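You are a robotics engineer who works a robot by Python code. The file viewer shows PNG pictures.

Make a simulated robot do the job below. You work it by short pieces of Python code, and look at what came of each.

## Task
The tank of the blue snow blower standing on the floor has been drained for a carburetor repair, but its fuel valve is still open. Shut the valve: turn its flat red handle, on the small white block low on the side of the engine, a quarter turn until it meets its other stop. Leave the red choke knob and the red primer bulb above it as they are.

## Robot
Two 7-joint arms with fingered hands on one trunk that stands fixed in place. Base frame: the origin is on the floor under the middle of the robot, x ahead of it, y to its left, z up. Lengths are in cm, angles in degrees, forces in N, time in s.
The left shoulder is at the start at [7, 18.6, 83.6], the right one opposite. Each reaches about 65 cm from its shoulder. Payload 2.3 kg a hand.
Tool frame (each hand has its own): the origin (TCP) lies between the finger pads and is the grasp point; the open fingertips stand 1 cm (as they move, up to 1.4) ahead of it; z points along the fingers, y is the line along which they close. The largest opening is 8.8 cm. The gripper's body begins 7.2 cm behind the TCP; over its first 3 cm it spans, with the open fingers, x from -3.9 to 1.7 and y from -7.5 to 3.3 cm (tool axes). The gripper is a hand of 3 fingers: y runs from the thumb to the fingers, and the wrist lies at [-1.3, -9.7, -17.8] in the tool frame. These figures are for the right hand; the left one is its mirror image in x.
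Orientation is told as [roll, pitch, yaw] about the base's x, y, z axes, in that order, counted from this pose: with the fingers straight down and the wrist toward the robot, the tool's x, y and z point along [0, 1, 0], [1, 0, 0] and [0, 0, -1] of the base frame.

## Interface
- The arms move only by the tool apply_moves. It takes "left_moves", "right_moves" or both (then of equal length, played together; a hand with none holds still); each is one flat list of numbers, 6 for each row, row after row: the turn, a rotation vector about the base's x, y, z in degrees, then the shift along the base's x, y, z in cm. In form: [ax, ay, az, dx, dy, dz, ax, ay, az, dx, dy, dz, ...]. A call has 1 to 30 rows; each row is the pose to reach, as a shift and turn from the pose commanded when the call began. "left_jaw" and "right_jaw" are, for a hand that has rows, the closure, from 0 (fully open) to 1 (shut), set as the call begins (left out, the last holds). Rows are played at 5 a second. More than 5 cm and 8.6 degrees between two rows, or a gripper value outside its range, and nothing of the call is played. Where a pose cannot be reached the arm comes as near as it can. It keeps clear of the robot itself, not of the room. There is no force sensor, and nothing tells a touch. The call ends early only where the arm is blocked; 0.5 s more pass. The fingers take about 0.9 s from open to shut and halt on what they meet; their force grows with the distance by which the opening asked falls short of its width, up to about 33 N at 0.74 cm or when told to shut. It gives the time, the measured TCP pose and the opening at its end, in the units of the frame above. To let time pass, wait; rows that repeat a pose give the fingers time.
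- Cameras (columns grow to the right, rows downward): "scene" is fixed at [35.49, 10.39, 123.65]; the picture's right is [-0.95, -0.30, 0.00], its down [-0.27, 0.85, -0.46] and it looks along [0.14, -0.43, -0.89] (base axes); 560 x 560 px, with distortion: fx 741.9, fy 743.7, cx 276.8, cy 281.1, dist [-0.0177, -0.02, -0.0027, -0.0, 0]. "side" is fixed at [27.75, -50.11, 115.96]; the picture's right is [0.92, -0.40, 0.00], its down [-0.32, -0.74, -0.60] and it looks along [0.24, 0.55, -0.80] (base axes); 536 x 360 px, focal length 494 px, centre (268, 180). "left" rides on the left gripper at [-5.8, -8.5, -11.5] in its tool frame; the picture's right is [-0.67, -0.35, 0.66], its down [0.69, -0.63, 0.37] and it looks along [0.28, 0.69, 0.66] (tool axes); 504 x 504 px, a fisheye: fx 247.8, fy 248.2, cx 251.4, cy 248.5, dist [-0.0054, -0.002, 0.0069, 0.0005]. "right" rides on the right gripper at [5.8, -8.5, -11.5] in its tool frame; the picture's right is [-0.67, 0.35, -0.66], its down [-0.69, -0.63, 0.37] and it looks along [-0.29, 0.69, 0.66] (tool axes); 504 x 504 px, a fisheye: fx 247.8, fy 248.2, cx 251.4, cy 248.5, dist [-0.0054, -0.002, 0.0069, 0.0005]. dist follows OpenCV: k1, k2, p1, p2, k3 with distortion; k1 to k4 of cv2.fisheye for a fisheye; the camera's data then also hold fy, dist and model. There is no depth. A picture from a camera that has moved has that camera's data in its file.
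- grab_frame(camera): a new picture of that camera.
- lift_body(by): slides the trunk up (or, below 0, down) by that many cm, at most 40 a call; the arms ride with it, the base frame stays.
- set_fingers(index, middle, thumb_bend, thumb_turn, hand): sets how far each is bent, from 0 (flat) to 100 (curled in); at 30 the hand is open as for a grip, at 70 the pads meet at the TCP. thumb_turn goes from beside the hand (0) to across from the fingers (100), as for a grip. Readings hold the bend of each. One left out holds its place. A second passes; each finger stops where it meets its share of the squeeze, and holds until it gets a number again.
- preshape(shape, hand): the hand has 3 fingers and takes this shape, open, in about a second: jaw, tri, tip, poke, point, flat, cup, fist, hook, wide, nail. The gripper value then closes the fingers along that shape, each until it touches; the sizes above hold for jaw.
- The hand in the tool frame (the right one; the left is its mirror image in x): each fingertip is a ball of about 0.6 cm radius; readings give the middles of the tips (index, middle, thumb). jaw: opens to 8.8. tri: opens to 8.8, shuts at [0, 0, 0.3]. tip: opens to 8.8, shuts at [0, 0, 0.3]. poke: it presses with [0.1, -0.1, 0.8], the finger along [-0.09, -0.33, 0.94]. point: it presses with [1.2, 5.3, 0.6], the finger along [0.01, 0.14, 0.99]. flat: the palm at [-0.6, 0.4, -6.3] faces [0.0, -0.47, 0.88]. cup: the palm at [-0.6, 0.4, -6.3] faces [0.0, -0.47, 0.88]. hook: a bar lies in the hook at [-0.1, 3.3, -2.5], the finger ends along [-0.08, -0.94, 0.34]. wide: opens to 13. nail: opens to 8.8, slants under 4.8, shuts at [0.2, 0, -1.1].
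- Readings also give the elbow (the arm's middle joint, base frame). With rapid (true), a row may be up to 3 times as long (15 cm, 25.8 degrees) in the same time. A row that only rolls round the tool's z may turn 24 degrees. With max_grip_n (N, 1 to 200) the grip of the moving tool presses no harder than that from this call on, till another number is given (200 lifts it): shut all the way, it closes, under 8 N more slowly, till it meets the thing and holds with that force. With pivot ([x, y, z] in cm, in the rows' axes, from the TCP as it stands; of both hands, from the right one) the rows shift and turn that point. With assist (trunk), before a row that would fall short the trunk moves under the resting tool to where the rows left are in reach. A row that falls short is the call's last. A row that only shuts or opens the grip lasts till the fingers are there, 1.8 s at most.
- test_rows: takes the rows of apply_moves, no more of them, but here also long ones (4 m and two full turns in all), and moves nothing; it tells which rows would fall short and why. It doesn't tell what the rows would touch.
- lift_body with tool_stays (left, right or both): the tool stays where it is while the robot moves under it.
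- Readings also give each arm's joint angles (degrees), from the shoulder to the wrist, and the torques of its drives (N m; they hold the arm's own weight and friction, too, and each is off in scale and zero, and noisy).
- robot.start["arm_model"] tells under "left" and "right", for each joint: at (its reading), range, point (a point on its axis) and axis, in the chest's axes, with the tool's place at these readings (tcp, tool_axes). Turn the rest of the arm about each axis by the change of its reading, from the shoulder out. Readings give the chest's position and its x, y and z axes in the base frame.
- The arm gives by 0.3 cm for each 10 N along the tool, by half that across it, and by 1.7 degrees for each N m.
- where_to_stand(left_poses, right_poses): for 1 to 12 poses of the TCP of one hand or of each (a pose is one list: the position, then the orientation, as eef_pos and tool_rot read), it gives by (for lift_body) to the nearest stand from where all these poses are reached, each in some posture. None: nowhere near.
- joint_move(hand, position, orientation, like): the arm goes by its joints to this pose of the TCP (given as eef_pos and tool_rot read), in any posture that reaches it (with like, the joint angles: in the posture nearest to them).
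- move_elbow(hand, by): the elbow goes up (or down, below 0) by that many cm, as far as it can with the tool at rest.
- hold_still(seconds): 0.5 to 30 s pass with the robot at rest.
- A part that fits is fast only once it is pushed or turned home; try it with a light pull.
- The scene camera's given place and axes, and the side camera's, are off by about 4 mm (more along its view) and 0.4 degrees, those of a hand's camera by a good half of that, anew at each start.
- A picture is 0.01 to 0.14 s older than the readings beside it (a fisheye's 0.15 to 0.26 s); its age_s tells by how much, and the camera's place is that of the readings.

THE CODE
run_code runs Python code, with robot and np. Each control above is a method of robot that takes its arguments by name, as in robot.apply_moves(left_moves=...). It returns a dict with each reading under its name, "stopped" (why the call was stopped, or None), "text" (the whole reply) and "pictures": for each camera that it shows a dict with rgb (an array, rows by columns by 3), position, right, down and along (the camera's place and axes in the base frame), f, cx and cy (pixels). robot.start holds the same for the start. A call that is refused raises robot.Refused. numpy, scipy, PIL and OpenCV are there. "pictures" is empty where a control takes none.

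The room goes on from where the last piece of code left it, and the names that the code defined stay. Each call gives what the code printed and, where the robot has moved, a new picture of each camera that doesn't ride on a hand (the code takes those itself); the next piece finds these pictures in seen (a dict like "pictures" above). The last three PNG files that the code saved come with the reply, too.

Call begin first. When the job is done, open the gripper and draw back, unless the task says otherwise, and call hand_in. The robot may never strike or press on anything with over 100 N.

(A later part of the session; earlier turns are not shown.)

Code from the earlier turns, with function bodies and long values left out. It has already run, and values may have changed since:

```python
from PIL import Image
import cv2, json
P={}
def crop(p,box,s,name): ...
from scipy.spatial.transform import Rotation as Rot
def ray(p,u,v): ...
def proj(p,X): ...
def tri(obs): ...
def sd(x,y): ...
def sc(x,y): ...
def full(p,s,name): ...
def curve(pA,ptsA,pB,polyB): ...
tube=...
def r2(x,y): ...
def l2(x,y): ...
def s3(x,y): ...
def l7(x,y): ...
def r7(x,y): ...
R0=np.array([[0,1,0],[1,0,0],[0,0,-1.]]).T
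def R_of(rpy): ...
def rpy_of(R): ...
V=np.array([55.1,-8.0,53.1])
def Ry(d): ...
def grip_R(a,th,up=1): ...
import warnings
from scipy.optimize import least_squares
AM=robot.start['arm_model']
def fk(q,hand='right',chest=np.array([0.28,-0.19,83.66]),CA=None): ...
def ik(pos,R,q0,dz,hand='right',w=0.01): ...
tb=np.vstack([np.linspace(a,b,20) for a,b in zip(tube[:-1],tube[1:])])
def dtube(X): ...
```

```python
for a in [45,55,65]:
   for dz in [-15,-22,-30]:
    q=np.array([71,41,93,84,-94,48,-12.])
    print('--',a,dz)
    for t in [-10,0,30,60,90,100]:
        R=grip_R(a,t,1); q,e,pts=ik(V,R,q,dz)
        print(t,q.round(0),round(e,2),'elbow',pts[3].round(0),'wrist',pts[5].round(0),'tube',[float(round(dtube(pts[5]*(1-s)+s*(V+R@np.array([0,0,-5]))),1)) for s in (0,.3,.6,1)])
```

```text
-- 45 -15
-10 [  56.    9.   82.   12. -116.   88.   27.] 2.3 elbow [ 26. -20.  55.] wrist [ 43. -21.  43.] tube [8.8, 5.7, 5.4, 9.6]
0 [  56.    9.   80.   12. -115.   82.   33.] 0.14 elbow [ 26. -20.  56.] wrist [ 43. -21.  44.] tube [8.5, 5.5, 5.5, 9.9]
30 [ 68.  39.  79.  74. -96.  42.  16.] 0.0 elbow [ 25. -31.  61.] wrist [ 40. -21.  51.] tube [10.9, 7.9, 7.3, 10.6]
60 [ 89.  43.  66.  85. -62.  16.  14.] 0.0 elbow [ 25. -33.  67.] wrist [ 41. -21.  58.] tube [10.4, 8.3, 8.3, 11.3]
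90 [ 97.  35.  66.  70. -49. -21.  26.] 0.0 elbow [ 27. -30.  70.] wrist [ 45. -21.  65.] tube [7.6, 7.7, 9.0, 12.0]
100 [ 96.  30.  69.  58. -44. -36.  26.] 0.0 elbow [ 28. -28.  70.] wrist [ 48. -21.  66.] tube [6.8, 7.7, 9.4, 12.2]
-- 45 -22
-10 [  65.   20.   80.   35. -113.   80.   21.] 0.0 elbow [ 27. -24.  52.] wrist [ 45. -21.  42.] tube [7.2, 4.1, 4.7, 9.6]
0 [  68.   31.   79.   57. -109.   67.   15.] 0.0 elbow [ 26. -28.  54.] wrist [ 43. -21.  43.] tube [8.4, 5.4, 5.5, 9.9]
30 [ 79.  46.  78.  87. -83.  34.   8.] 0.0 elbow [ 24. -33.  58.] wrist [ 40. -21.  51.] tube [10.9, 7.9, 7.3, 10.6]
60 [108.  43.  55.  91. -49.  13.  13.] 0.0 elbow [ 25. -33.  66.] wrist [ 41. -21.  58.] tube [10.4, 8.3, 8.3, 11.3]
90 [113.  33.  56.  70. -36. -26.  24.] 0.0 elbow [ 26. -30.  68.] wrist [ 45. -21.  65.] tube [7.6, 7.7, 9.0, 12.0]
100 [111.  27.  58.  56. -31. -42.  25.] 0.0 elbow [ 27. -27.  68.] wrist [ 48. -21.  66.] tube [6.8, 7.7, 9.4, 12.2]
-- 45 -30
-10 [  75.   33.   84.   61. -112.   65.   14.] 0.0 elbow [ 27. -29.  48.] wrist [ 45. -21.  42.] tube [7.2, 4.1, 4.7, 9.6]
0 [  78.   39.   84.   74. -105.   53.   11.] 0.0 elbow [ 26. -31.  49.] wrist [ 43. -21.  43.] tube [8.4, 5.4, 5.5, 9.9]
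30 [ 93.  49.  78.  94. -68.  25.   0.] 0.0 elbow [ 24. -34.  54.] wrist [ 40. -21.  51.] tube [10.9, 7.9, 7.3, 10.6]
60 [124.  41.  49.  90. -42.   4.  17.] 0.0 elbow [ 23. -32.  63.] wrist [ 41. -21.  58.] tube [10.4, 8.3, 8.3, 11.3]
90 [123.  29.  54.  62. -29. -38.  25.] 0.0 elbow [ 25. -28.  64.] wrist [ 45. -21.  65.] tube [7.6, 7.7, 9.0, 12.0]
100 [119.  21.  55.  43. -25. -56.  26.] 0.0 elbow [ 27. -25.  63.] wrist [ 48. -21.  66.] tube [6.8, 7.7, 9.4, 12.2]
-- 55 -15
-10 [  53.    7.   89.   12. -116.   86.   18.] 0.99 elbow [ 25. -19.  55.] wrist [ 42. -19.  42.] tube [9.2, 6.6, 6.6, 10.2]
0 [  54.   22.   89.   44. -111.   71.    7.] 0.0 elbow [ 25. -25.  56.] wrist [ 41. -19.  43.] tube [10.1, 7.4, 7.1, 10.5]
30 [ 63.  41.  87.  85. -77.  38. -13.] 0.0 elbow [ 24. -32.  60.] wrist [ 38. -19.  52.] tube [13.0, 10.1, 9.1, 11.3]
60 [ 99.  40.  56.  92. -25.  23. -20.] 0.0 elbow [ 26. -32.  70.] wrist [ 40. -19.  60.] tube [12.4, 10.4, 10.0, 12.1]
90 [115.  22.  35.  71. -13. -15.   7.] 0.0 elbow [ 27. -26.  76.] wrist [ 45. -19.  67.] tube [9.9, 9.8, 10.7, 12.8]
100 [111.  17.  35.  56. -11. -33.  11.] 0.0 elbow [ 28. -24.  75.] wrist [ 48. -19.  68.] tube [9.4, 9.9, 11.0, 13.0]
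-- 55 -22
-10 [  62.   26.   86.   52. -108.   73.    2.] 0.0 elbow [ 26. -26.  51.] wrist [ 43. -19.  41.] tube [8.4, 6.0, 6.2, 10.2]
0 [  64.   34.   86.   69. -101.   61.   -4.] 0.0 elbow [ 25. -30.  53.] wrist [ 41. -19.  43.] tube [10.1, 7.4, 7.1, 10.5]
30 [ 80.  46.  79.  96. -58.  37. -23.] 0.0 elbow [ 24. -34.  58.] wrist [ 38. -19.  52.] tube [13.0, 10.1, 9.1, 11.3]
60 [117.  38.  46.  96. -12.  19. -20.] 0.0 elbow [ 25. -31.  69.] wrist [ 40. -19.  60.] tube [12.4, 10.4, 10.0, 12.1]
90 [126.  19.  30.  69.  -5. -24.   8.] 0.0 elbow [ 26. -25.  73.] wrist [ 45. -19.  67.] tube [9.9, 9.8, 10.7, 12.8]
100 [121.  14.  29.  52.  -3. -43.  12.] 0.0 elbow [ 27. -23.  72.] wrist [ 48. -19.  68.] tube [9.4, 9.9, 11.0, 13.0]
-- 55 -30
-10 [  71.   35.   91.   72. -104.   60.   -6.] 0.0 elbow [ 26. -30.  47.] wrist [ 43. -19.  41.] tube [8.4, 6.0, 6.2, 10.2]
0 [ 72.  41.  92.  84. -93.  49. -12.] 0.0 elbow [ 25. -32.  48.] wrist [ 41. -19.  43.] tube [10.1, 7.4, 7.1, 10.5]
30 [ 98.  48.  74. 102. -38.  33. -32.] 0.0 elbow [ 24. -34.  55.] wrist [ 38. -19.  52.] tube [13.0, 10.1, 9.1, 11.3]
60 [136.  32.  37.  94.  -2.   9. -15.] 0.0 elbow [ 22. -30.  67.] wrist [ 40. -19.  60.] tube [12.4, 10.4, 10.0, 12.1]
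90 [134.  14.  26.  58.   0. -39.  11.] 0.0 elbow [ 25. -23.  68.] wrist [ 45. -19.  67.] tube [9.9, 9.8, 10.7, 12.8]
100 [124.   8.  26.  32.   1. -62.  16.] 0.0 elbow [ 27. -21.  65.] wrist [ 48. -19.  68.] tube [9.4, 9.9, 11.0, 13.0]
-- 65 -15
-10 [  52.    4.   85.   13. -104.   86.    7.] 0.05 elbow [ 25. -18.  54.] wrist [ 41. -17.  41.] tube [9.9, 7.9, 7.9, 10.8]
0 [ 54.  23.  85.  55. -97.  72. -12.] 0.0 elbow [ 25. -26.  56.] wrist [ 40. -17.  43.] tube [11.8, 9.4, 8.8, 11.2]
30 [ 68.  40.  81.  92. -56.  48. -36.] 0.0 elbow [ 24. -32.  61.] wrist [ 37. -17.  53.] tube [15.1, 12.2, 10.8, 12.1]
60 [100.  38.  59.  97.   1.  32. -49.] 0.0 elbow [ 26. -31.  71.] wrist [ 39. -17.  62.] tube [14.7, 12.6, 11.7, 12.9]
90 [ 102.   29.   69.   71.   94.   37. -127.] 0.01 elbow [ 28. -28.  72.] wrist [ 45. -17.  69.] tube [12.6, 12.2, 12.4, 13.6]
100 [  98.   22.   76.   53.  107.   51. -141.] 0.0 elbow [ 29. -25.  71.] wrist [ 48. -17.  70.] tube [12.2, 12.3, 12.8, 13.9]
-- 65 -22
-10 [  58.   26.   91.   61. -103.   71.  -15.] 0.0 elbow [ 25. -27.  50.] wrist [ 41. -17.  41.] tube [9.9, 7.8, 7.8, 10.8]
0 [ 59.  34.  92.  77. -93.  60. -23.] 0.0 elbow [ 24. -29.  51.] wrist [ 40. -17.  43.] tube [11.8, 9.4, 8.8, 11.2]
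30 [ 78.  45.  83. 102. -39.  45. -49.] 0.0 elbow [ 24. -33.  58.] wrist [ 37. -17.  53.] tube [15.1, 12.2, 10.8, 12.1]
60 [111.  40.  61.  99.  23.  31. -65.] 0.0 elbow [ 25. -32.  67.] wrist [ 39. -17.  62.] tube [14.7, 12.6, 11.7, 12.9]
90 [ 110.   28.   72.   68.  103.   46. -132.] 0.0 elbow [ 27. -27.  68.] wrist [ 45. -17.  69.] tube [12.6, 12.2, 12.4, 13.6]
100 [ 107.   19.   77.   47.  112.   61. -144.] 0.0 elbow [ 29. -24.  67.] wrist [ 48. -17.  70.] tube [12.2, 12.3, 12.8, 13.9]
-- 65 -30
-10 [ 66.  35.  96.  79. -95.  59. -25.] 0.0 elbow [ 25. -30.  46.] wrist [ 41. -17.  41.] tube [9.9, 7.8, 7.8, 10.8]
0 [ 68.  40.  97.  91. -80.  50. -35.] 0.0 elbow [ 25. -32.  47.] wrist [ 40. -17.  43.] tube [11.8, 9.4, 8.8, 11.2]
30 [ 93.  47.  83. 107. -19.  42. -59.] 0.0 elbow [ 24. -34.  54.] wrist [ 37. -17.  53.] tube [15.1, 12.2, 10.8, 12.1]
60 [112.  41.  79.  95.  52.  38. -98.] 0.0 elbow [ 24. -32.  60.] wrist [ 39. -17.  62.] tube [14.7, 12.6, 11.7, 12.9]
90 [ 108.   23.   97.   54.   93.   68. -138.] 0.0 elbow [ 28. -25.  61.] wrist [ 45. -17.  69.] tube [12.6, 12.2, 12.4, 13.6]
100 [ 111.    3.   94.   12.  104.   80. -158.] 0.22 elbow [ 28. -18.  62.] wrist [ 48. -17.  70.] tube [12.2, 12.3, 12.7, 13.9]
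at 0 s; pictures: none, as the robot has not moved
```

```python
def show(r,h='right'):
    print('t',r['time'],'stopped',r['stopped'])
    for k in ['eef_pos','tool_rot','width','bend','fingertips','joint angles','joint torques','elbow']: print('  ',k,r[h+'_'+k])
r=robot.apply_moves(left_moves=[0,0,0,-1,2.5,0, 0,0,0,-2,5,0, 0,0,0,-3,7.5,0]); show(r,'left')
r=robot.lift_body(by=-22,tool_stays='left'); print(r['text'])
```

```text
t 1.1 stopped None
   eef_pos [35.9, 9.24, 66.16]
   tool_rot [0.1, 0.1, -0.1]
   width 8.75
   bend [30.0, 30.0, 30.0, 97.0]
   fingertips [[-0.54, 4.85, 0.16], [0.88, 5.04, 0.29], [-0.02, -4.97, 0.17]]
   joint angles [145.6, 12.8, 33.7, 136.9, 60.0, 42.3, -51.9]
   joint torques [3.47, 0.02, 1.01, -1.24, -0.23, 0.15, 0.04]
   elbow [21.51, 22.19, 101.05]
time: 4.8
left_eef_pos: [35.9, 9.22, 66.21]
left_tool_rot: [0.2, 0.1, -0.1]
left_width: 8.75
left_shape: jaw
left_bend: [30.0, 30.0, 30.0, 97.0]
left_fingertips: [[-0.54, 4.85, 0.16], [0.88, 5.04, 0.29], [-0.02, -4.97, 0.17]]
left_joint angles: [170.0, 25.0, 50.6, 105.0, 125.5, 66.9, -121.3]
left_joint torques: [2.82, -0.33, 0.82, -2.03, -0.47, -0.4, 0.12]
left_elbow: [12.49, 26.64, 82.53]
right_eef_pos: [34.82, -30.64, 45.0]
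right_tool_rot: [0.1, 0.1, 0.0]
right_width: 8.77
right_shape: jaw
right_bend: [30.0, 30.0, 30.0, 97.0]
right_fingertips: [[0.47, 4.92, 0.17], [-0.95, 5.01, 0.33], [0.03, -5.07, 0.12]]
right_joint angles: [167.9, 28.1, -28.4, 131.7, -39.1, 8.1, 0.1]
right_joint torques: [3.6, -1.83, 0.57, -1.42, -0.06, 0.45, -0.03]
right_elbow: [13.3, -30.11, 80.54]
trunk travel left (down, up): [-17.4, 66.6]
chest position: [0.2, -0.02, 61.69]
chest axes: [[1.0, 0.0, -0.003], [0.0, 1.0, 0.0011], [0.003, -0.0011, 1.0]]
at 5 s; pictures: scene, side
```

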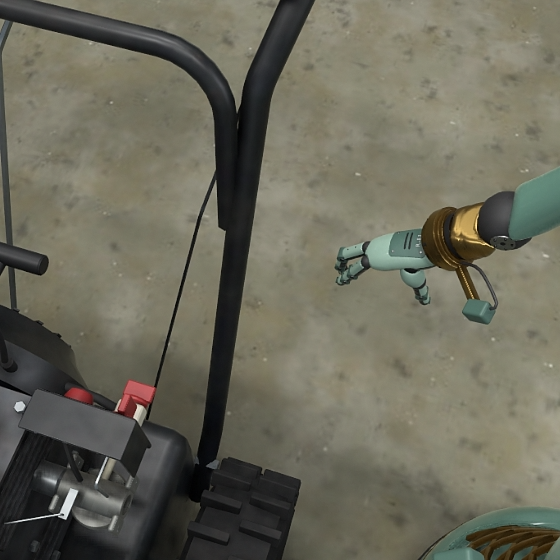

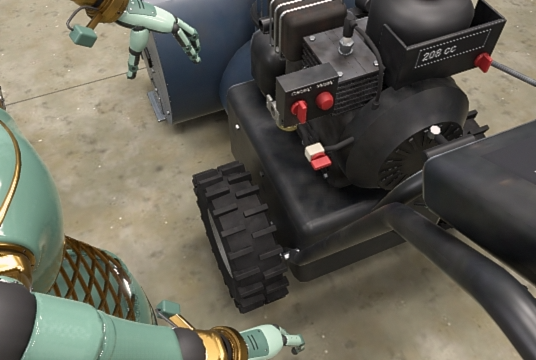

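```python
last=r
def cur(h='right'): return np.array(last[h+'_eef_pos']),R_of(last[h+'_tool_rot'])
Pw={c:seen[c] for c in seen}
crop(Pw['side'],(170,140,330,320),5,'a.png'); crop(Pw['scene'],(170,420,330,560),5,'b.png')
CMD={'right':cur('right'),'left':cur('left')}
def rows_to(wps,h='right',sp=2.5,sr=6.):
    p0,Rr0=CMD[h]; pa,Ra=p0,Rr0; rows=[]; poses=[]
    for pb,Rb in wps:
        pb=np.array(pb,float); rv=Rot.from_matrix(Rb@Ra.T).as_rotvec()
        n=max(1,int(np.ceil(max(np.linalg.norm(pb-pa)/sp,np.degrees(np.linalg.norm(rv))/sr))))
        for i in range(1,n+1):
            p=pa+(pb-pa)*i/n; R=Rot.from_rotvec(rv*i/n).as_matrix()@Ra
            rows+=list(Rot.from_matrix(R@Rr0.T).as_rotvec(degrees=True))+list(p-p0); poses.append((p,R))
        pa,Ra=pb,Rb
    return [float(x) for x in rows],poses
Rg=grip_R(55,0,1)
from scipy.spatial.transform import Slerp
Rh=Slerp([0,1],Rot.from_matrix([CMD['right'][1],Rg]))(0.5).as_matrix()
wps=[([39,-25,54],Rh),(V-14*Rg[:,2]+[0,0,4],Rg)]
rows,poses=rows_to(wps)
print(len(poses),robot.test_rows(right_moves=rows)['text'])
q=np.array(last['right_joint angles'])
for p,R in poses:
    q,e,pts=ik(p,R,q,-22); print(p.round(0),q.round(0),round(e,1),pts[3].round(0),pts[5].round(0),(p+R@[5.8,-8.5,-11.5]).round(0),round(dtube(p+R@[0,5,0]),1))
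```

```text
16 every row is in reach
right fingertips at the last pose, as now bent (base frame): [[43.3, -15.4, 61.9], [44.2, -16.5, 62.0], [43.6, -15.9, 52.0]]
[ 35. -30.  46.] [170.  29. -30. 133. -51.  13.   9.] 0.0 [ 12. -31.  80.] [ 24. -32.  63.] [ 26. -25.  57.] 14.3
[ 36. -29.  47.] [170.  26. -33. 135. -59.  23.  17.] 0.0 [ 12. -30.  81.] [ 23. -32.  63.] [ 25. -25.  57.] 13.0
[ 36. -29.  48.] [170.  26. -36. 136. -62.  31.  18.] 0.0 [ 12. -30.  81.] [ 22. -32.  63.] [ 25. -25.  57.] 11.9
[ 37. -28.  50.] [170.  26. -38. 138. -64.  38.  17.] 0.0 [ 12. -30.  81.] [ 22. -32.  62.] [ 24. -25.  57.] 10.8
[ 37. -27.  51.] [170.  27. -39. 138. -65.  45.  16.] 0.0 [ 12. -30.  81.] [ 21. -33.  62.] [ 24. -24.  57.] 9.9
[ 38. -26.  52.] [170.  30. -39. 139. -66.  50.  14.] 0.0 [ 12. -31.  80.] [ 21. -33.  61.] [ 24. -24.  57.] 9.2
[ 38. -26.  53.] [170.  33. -39. 139. -67.  55.  11.] 0.0 [ 12. -32.  80.] [ 21. -33.  60.] [ 24. -24.  57.] 8.7
[ 39. -25.  54.] [170.  36. -38. 138. -68.  60.   9.] 0.0 [ 12. -33.  79.] [ 21. -33.  60.] [ 24. -24.  57.] 8.3
[ 40. -24.  54.] [167.  41. -35. 138. -68.  64.   3.] 0.0 [ 13. -35.  77.] [ 21. -32.  58.] [ 24. -23.  56.] 8.2
[ 40. -23.  55.] [163.  47. -31. 136. -69.  68.  -1.] 0.0 [ 13. -36.  75.] [ 22. -32.  56.] [ 25. -23.  55.] 8.3
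[ 41. -22.  55.] [157.  52. -25. 134. -72.  71.  -6.] 0.0 [ 14. -37.  73.] [ 23. -31.  55.] [ 25. -22.  54.] 8.6
[ 41. -21.  56.] [150.  56. -17. 131. -74.  74.  -9.] 0.0 [ 15. -38.  71.] [ 24. -31.  53.] [ 26. -21.  53.] 9.1
[ 42. -19.  56.] [140.  58.  -7. 128. -77.  79. -11.] 0.0 [ 16. -38.  69.] [ 25. -30.  52.] [ 27. -21.  52.] 9.7
[ 42. -18.  56.] [129.  56.   2. 123. -78.  85. -12.] 0.0 [ 18. -38.  68.] [ 26. -29.  50.] [ 28. -20.  50.] 10.4
[ 43. -17.  57.] [120.  53.  10. 118. -79.  91. -12.] 0.0 [ 20. -37.  67.] [ 28. -28.  49.] [ 30. -19.  50.] 11.1
[ 44. -16.  57.] [112.  49.  16. 113. -80.  97. -12.] 0.0 [ 22. -35.  65.] [ 30. -27.  47.] [ 31. -18.  49.] 11.8
at 5 s; pictures: scene, side, a.png, b.png
```

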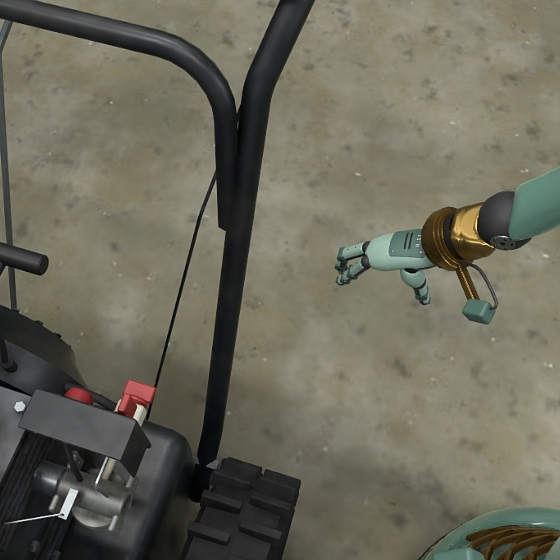

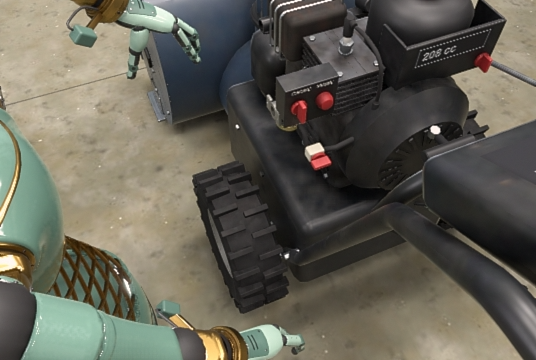

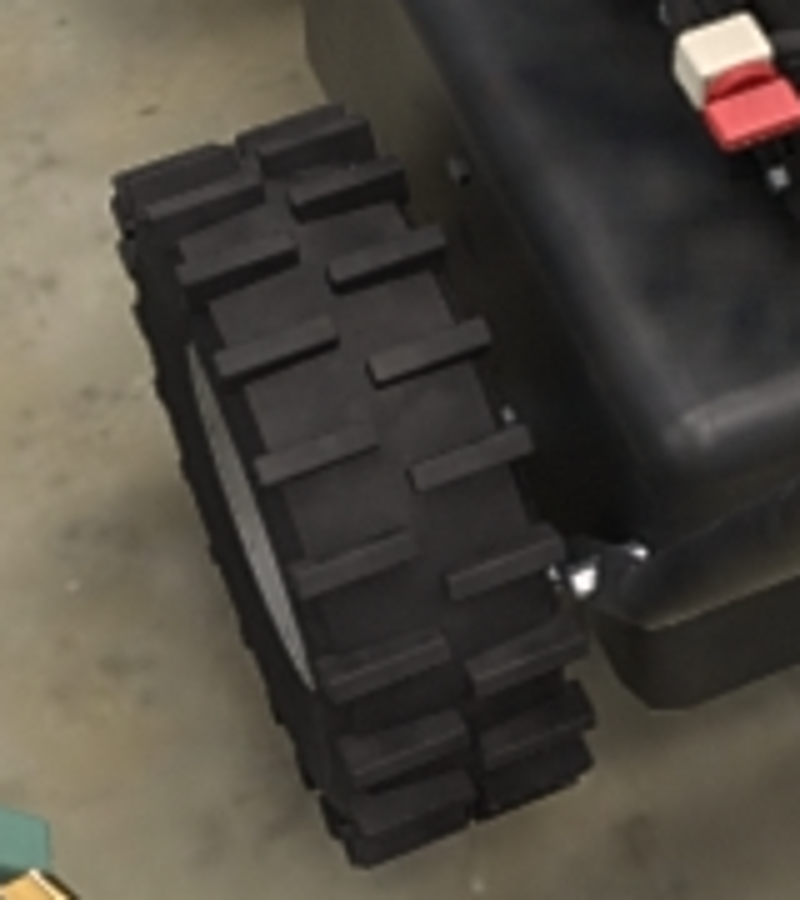

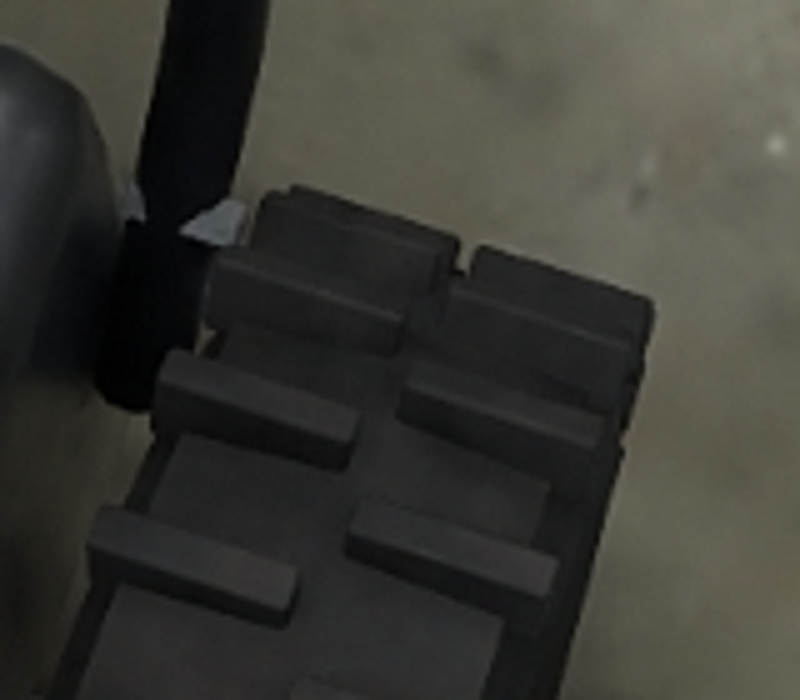

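```python
def go(wps,h='right',sp=2.5,sr=6.,**kw):
    global last
    rows,poses=rows_to(wps,h,sp,sr)
    r=robot.apply_moves(**{h+'_moves':rows},**kw); last=r
    if r['stopped'] is None: CMD[h]=poses[-1]
    else: CMD[h]=cur(h)
    show(r,h)
    p,R=cur(h); print('   err',(p-poses[-1][0]).round(2),Rot.from_matrix(R@poses[-1][1].T).as_rotvec(degrees=True).round(1))
    return r
def snap(c): return robot.grab_frame(camera=c)['pictures'][c]
go(wps)
robot.hold_still(seconds=0.5)
R1=snap('right'); full(R1,2,'a.png'); print(proj(R1,V))
```

```text
t 8.5 stopped None
   eef_pos [43.41, -15.81, 57.1]
   tool_rot [110.1, -89.7, -74.9]
   width 8.77
   bend [30.0, 30.0, 30.0, 97.0]
   fingertips [[0.47, 4.92, 0.17], [-0.95, 5.01, 0.33], [0.03, -5.07, 0.12]]
   joint angles [114.3, 47.0, 12.7, 114.3, -78.8, 99.5, -12.7]
   joint torques [6.19, -1.24, 1.46, 0.05, -0.04, 0.49, -0.01]
   elbow [22.57, -35.02, 66.08]
   err [-0.22  0.22  0.  ] [0.3 0.1 0.2]
[[139.36046593 354.02617416]]
at 9 s; pictures: scene, side, a.png
```

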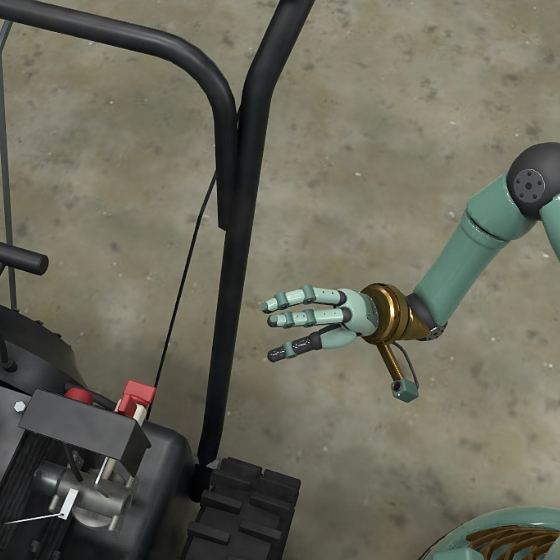

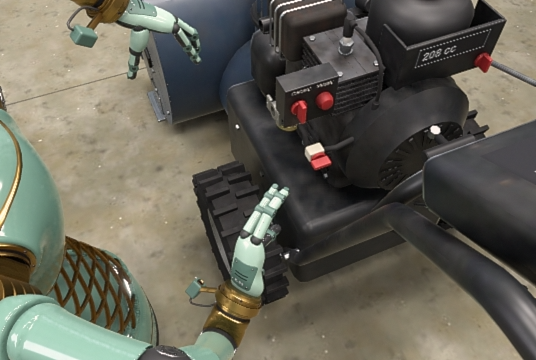

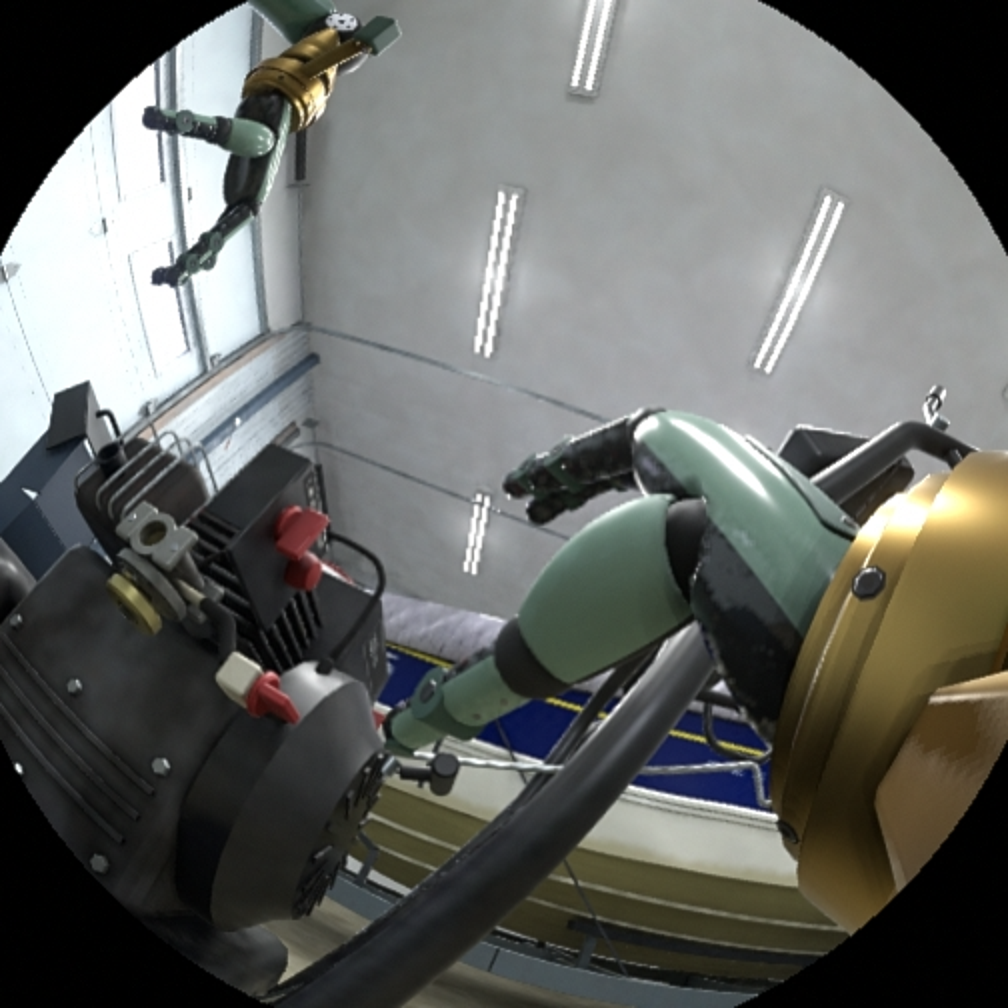

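```python
def look(p,target,half=4.,N=800,name=None,marks=None):
    o=np.array(p['position']); d=np.array(target,float)-o; D=np.linalg.norm(d); d/=D
    rt=np.cross(d,[0,0,1.]); rt/=np.linalg.norm(rt); dn=np.cross(d,rt); f=N/2/(half/D)
    u,v=np.meshgrid(np.arange(N),np.arange(N))
    X=o+(d+((u-N/2)/f)[...,None]*rt+((v-N/2)/f)[...,None]*dn)*D
    uv=proj(p,X.reshape(-1,3)).reshape(N,N,2).astype(np.float32)
    im=cv2.remap(p['rgb'],uv[...,0],uv[...,1],cv2.INTER_CUBIC)
    vp=dict(rgb=im,position=o,right=rt,down=dn,along=d,f=f,cx=N/2,cy=N/2)
    im=im.copy()
    if marks is not None:
        for x,y in proj(vp,marks): cv2.circle(im,(int(round(x)),int(round(y))),3,(0,255,255),-1)
    if name: Image.fromarray(im).save(name)
    return vp
go([(V-6*Rg[:,2]+[0,0,4],Rg)],sp=2,right_jaw=0.3)
robot.hold_still(seconds=0.5); R2=snap('right')
go([(V-5*Rg[:,2],Rg)],sp=2)
robot.hold_still(seconds=0.5); R3=snap('right')
v1=look(R1,V+[0,1,0],name='a.png'); v2=look(R2,V+[0,1,0],name='b.png'); v3=look(R3,V+[0,1,0],name='c.png')
```

```text
t 10.3 stopped None
   eef_pos [50.06, -11.28, 56.99]
   tool_rot [79.6, -89.7, -44.5]
   width 5.86
   bend [42.0, 43.0, 44.0, 99.0]
   fingertips [[0.47, 3.59, 0.31], [-0.82, 3.58, 0.26], [0.02, -3.65, 0.18]]
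   joint angles [105.6, 33.4, 25.4, 97.8, -66.1, 94.1, -8.3]
   joint torques [8.92, 0.04, 1.86, -0.33, -0.03, 0.43, 0.0]
   elbow [26.42, -30.33, 64.7]
   err [-0.13  0.16 -0.11] [0.2 0.2 0.1]
t 12.0 stopped None
   eef_pos [50.93, -10.73, 52.97]
   tool_rot [80.5, -89.8, -45.4]
   width 6.0
   bend [42.0, 42.0, 43.0, 99.0]
   fingertips [[0.47, 3.68, 0.34], [-0.82, 3.58, 0.26], [0.03, -3.7, 0.18]]
   joint angles [95.5, 28.8, 27.1, 87.5, -65.8, 97.1, -6.4]
   joint torques [9.26, 0.27, 1.67, -0.35, -0.02, 0.4, 0.01]
   elbow [27.72, -28.58, 61.33]
   err [-0.07  0.14 -0.13] [0.1 0.1 0.1]
at 12 s; pictures: scene, side, a.png, b.png, c.png
```

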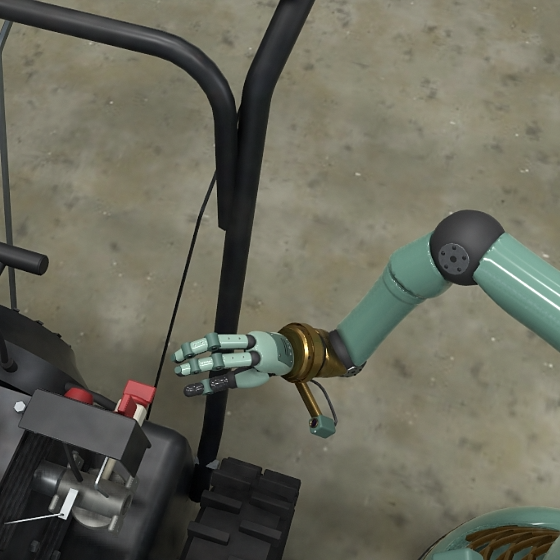

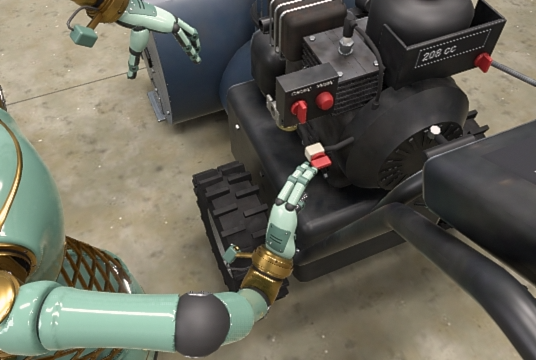

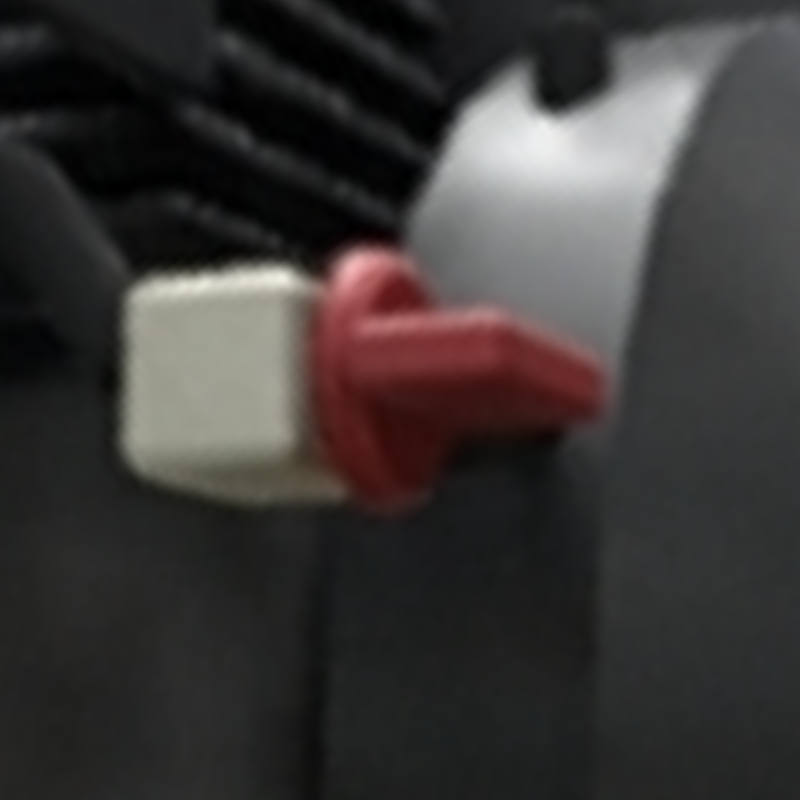

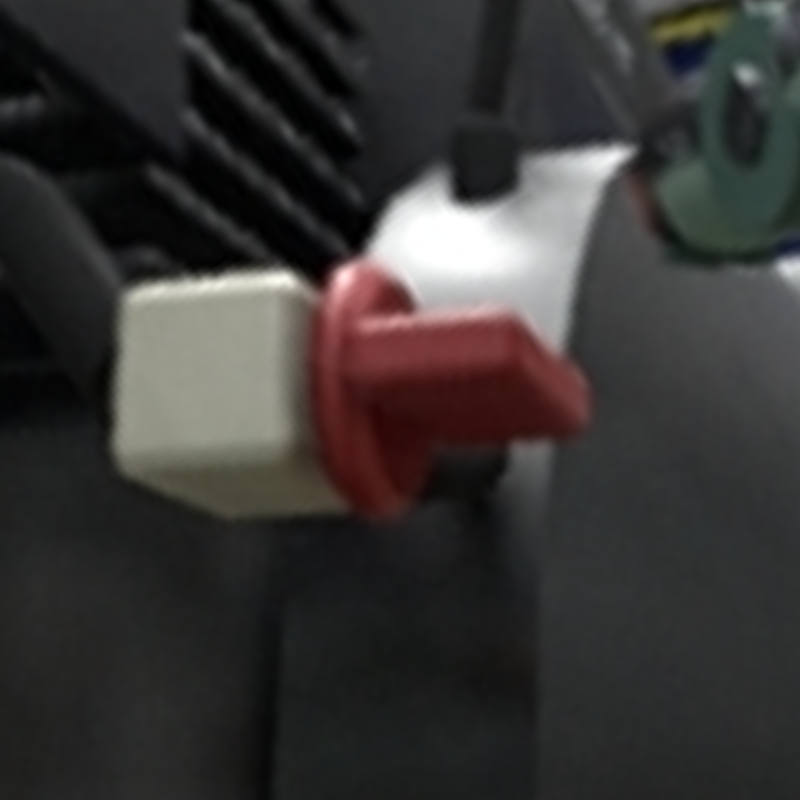

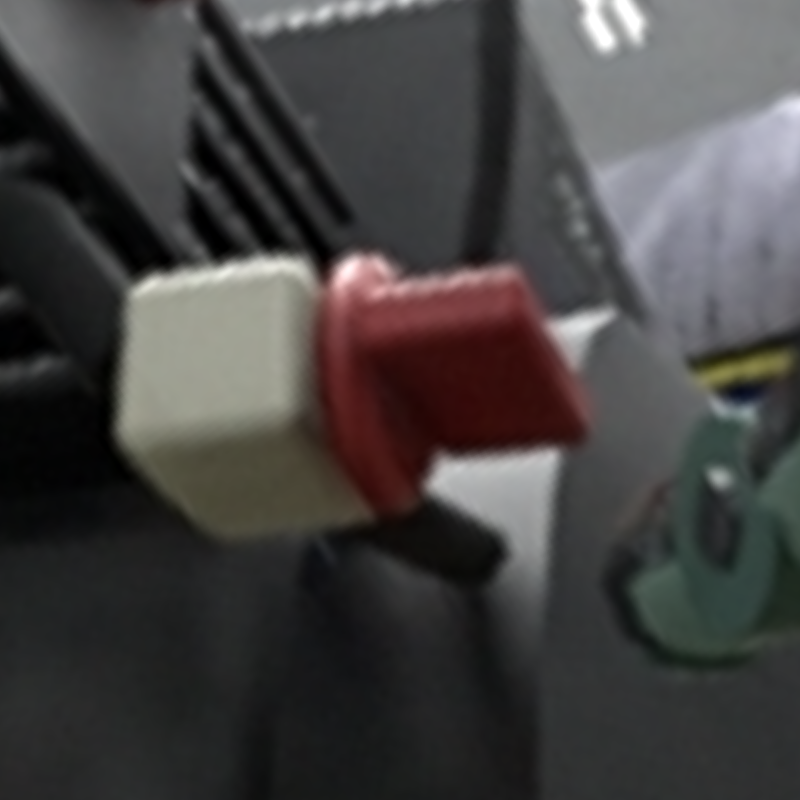

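```python
v0=look(P['right'],V+[0,1,0]); vl=look(P['left'],V+[0,1,0]); vs=look(P['scene'],V+[0,1,0]); vd=look(P['side'],V+[0,1,0])
print(tri([(v1,505,312),(v2,522,312),(v3,520,265)]))
print(tri([(v1,603,420),(v2,588,438),(v3,588,440)]))
def redmask(v):
    a=v['rgb'].astype(float); return (a[...,0]-1.0*np.maximum(a[...,1],a[...,2]))/(a.sum(2)/3+15)>0.45
def model(x):
    c=x[:3]; R=Rot.from_euler('z',x[3],degrees=True).as_matrix(); Rw=R@Ry(x[4]); hx,hy,hz,rd,td=x[5:10]; rr=0.15
    sph=np.array([[np.cos(a)*np.cos(b),np.sin(a)*np.cos(b),np.sin(b)] for a in np.linspace(0,2*np.pi,8,endpoint=False) for b in (-1.57,-.8,0,.8,1.57)])*rr
    W=np.array([[sx*(hx-rr),sy*(hy-rr),sz*(hz-rr)] for sx in(-1,1) for sy in(-1,1) for sz in(-1,1)])
    W=(W[:,None]+sph[None]).reshape(-1,3)@Rw.T+c
    a=np.linspace(0,2*np.pi,32); D=np.vstack([np.stack([rd*np.cos(a),a*0+y,rd*np.sin(a)],1) for y in (hy,hy+td)])@R.T+c
    return W,D
def rend(v,x,off=(0,0)):
    m=np.zeros((800,800),np.uint8)
    for S in model(x):
        uv=proj(v,S)+off; cv2.fillConvexPoly(m,cv2.convexHull((uv*16).astype(np.int32)),255,cv2.LINE_AA,4)
    return m
def over(v,x,off=(0,0)):
    im=v['rgb'].copy()
    for S in model(x):
        uv=proj(v,S)+off; cv2.polylines(im,[cv2.convexHull(uv.astype(np.int32))],True,(0,255,255),1)
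    return im[200:600,250:650]
views=[v1,v2,v3,v0,vl,vd]
def small(m): return cv2.resize(cv2.GaussianBlur(m.astype(np.float32),(0,0),8),(100,100),interpolation=cv2.INTER_AREA)
M=[]
for v in views:
    m=redmask(v).astype(np.uint8); n,lab,st,ce=cv2.connectedComponentsWithStats(m)
    k=[i for i in range(1,n) if np.linalg.norm(ce[i]-[430,400])<170]; M.append(small(np.isin(lab,k)))
def res(z):
    x=z[:10]; offs=[(0,0)]*3+[z[10:12]*100,z[12:14]*100,z[14:16]*100]
    return np.concatenate([(small(rend(v,x,o)/255.)-m).ravel() for v,m,o in zip(views,M,offs)]+[z[10:12]*10,z[12:]*2])
z0=np.r_[V,1,0,1.45,.85,.3,1.25,.3,np.zeros(6)]
def jac(z):
    h=np.r_[[.03]*3,1,1,[.03]*11]
    return np.stack([(res(z+np.eye(16)[i]*h[i])-res(z-np.eye(16)[i]*h[i]))/(2*h[i]) for i in range(16)],1)
s=least_squares(res,z0,jac,max_nfev=15); z=s.x; print(z.round(2),s.cost)
offs=[(0,0)]*3+[z[10:12]*100,z[12:14]*100,z[14:16]*100]
ims=[over(v,z[:10],o) for v,o in zip(views,offs)]
Image.fromarray(np.vstack([np.hstack(ims[:3]),np.hstack(ims[3:])])).save('a.png')
```

```text
(array([53.68, -8.66, 53.56]), [0.06, 0.08, 0.05])
(array([56.37, -8.65, 52.94]), [0.06, 0.08, 0.04])
[55.28 -7.68 53.26 -1.28 -4.37  1.59  0.91  0.35  1.26  0.26  0.23  0.28
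  0.19  0.19  0.19 -0.25] 111.27609683282428
at 12 s; pictures: a.png
```

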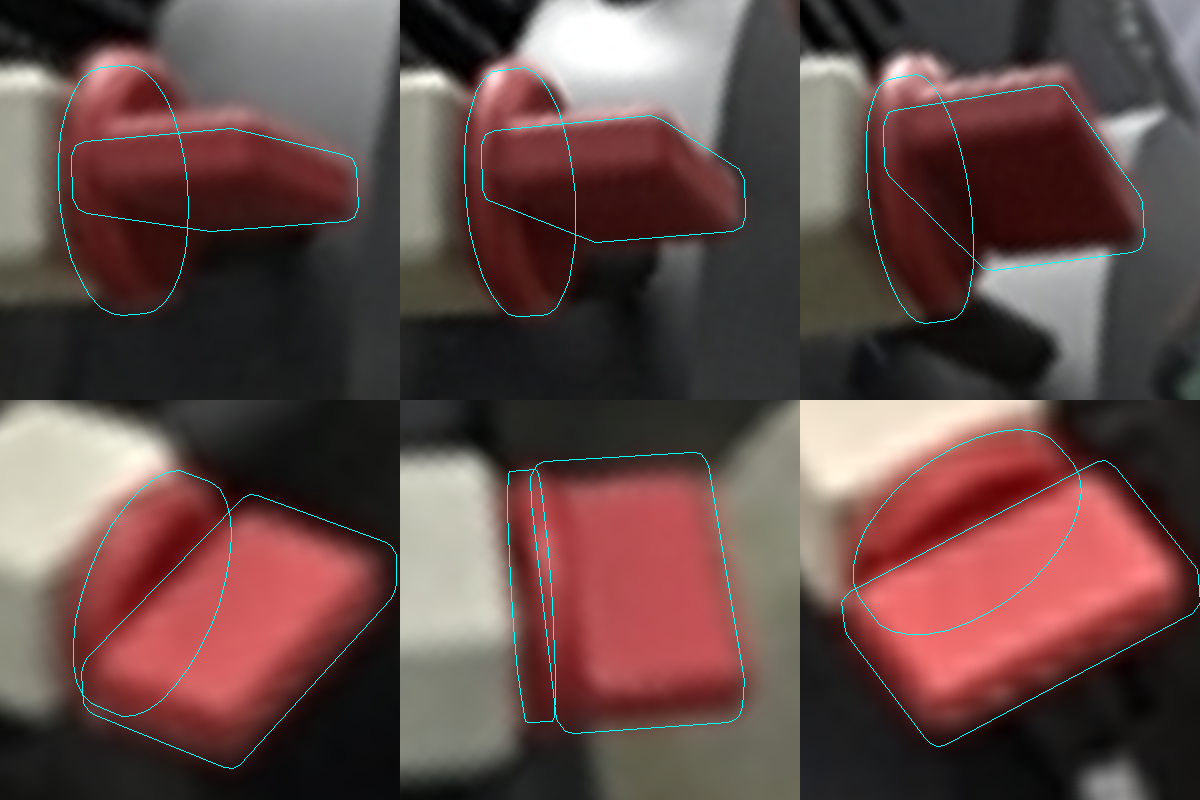

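```python
AX=np.array([55.05,-8.0,53.27])
Rg=grip_R(50,0,1); G=np.array([54.35,-8.35,53.27])
def tips():
    p,R=cur(); return p+np.array(last['right_fingertips'])@R.T
go([(G-2.5*Rg[:,2],Rg)]*3,sp=1,sr=2,right_jaw=0.68)
last=robot.hold_still(seconds=0.6); R4=snap('right'); print(tips().round(2),last['right_width'])
v4=look(R4,V+[-1,0,0],half=5,name='a.png',marks=tips())
look(snap('side'),V+[-3,-4,0],half=12,name='b.png',marks=tips()); full(R4,2,'c.png')
```

```text
t 14.3 stopped None
   eef_pos [52.21, -9.85, 53.24]
   tool_rot [-124.1, -89.8, 164.0]
   width 2.73
   bend [57.0, 57.0, 58.0, 100.0]
   fingertips [[0.56, 2.03, 0.39], [-0.96, 1.97, 0.39], [-0.13, -1.96, 0.22]]
   joint angles [94.1, 26.2, 27.3, 78.4, -67.6, 94.6, 2.1]
   joint torques [8.64, 0.03, 1.65, -0.61, 0.03, 0.56, -0.02]
   elbow [28.2, -27.57, 60.85]
   err [-0.22  0.11 -0.03] [-0.1 -0.2 -0.1]
[[ 52.14  -9.17  55.27]
 [ 53.12 -10.33  55.21]
 [ 52.47  -9.81  51.28]] 2.73
at 15 s; pictures: scene, side, a.png, b.png, c.png
```

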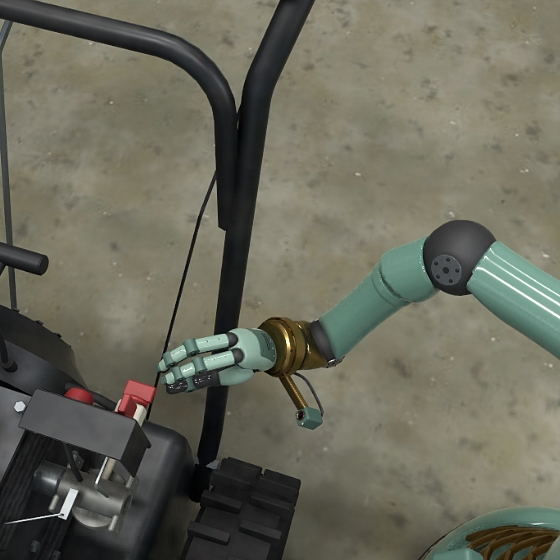

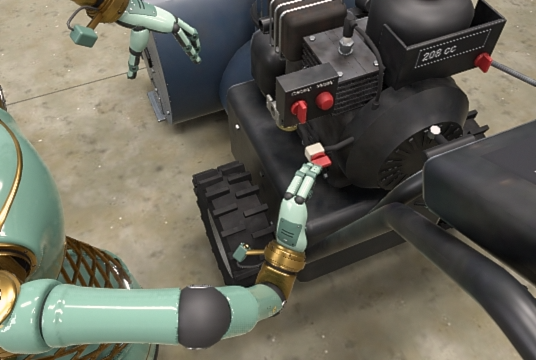

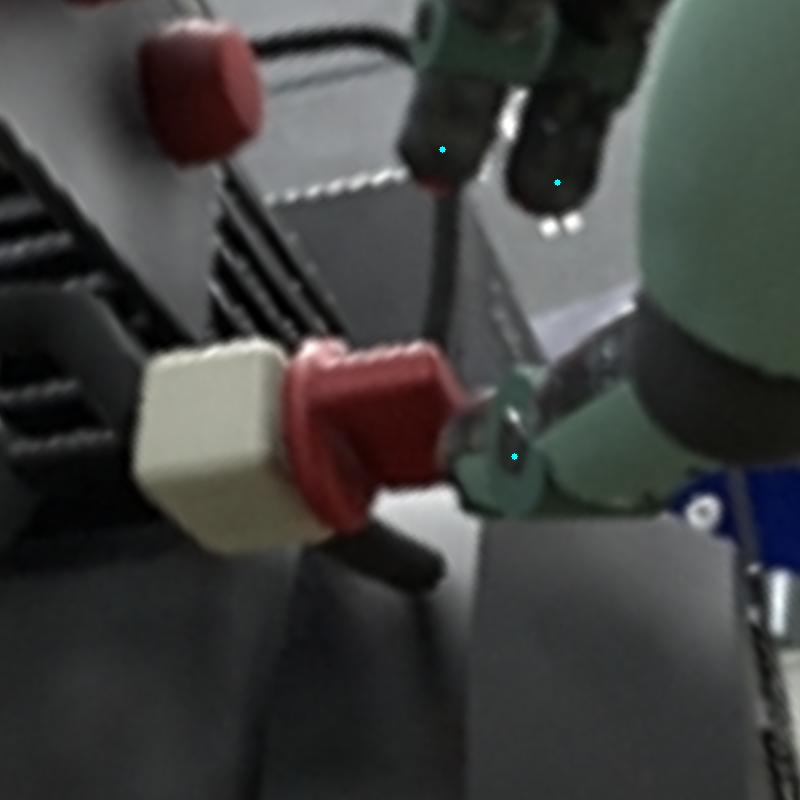

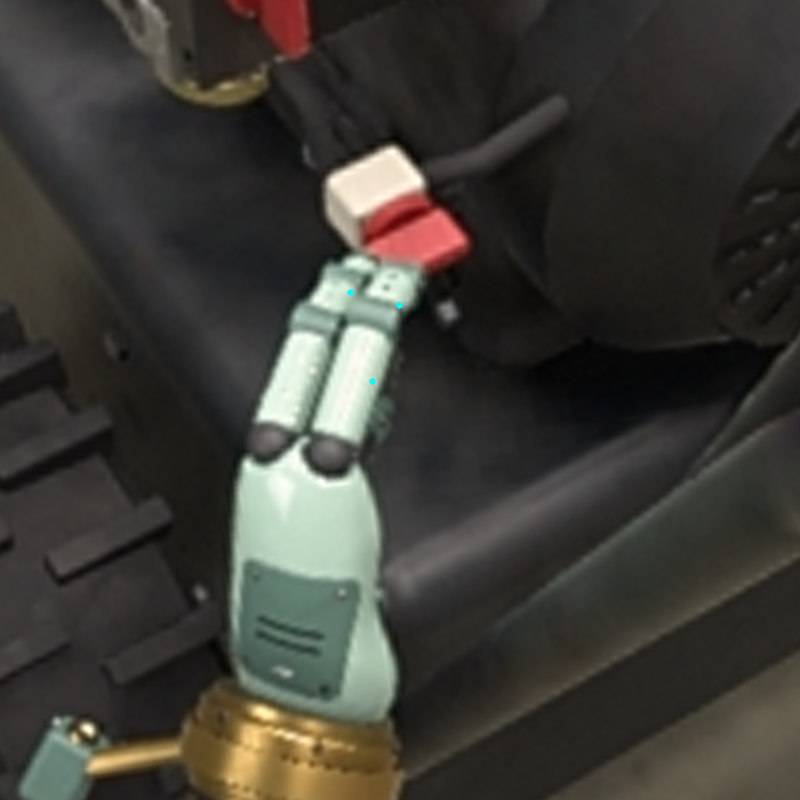

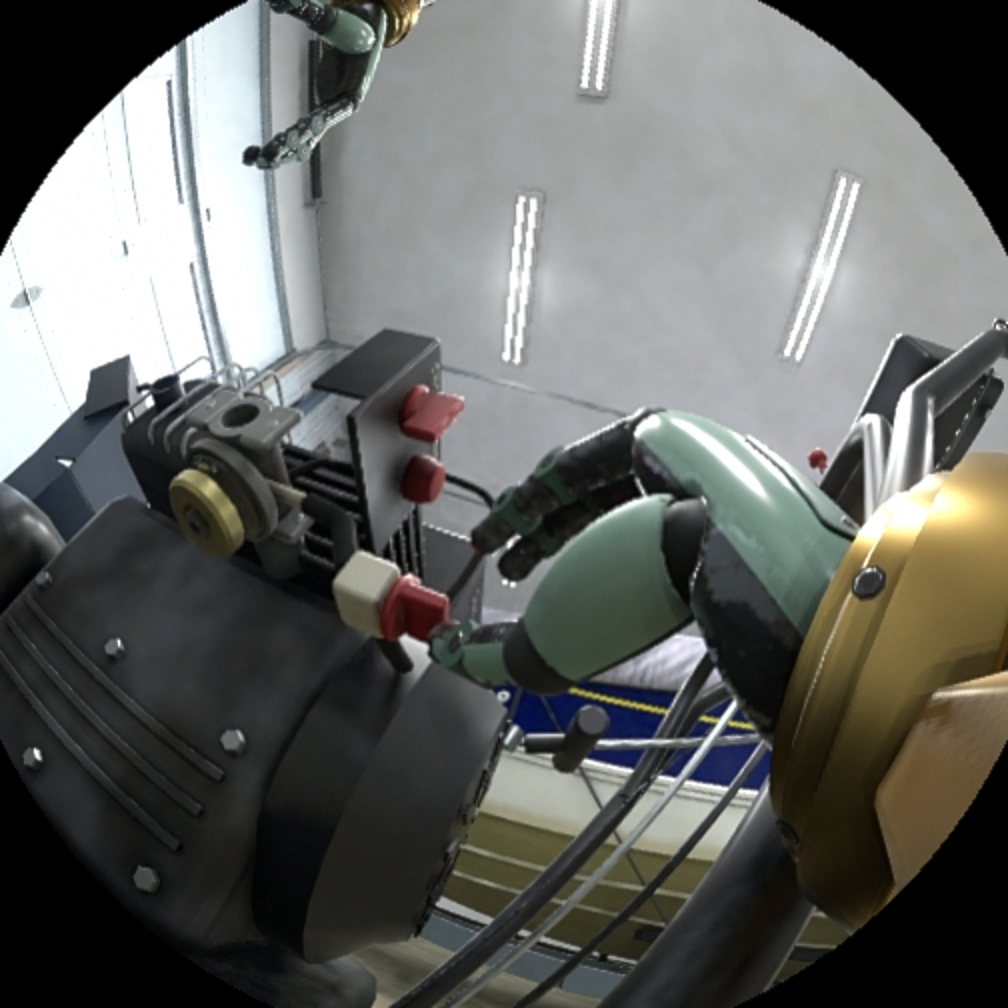

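```python
G=np.array([54.35,-8.33,53.29])
go([(G,Rg)]*2,sp=0.6,sr=2)
last=robot.hold_still(seconds=0.6); R5=snap('right'); print(tips().round(2),last['right_width'])
def arc(th,G=None,Rg_=None):
    G=globals()['G'] if G is None else G; Rg_=Rg if Rg_ is None else Rg_
    return (AXc+Ry(th)@(G-AXc),Ry(th)@Rg_)
AXc=AX+(G-cur()[0])*[1,0,1]; print(AXc)
print(robot.test_rows(right_moves=rows_to([arc(t) for t in range(5,106,5)])[0])['text'])
v5=look(R5,V+[-1,0,0],half=5,name='a.png',marks=tips())
look(snap('side'),V+[-1,-1,0],half=6,name='b.png'); look(snap('scene'),V+[-1,-1,0],half=6,name='c.png')
```

```text
t 16.4 stopped None
   eef_pos [54.17, -8.26, 53.23]
   tool_rot [-120.0, -89.8, 160.0]
   width 2.73
   bend [57.0, 57.0, 58.0, 100.0]
   fingertips [[0.56, 2.03, 0.39], [-0.96, 1.97, 0.39], [-0.13, -1.96, 0.22]]
   joint angles [91.5, 21.7, 29.5, 70.4, -65.1, 91.4, 4.8]
   joint torques [9.37, -0.19, 1.65, -0.92, 0.07, 0.48, 0.01]
   elbow [28.69, -26.24, 59.94]
   err [-0.18  0.07 -0.06] [-0.1 -0.2  0. ]
[[54.09 -7.58 55.27]
 [55.07 -8.74 55.21]
 [54.42 -8.22 51.28]] 2.73
[55.24 -8.   53.32]
every row is in reach
right fingertips at the last pose, as now bent (base frame): [[57.2, -7.6, 53.6], [57.0, -8.7, 52.8], [53.3, -8.1, 54.5]]
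at 17 s; pictures: scene, side, a.png, b.png, c.png
```

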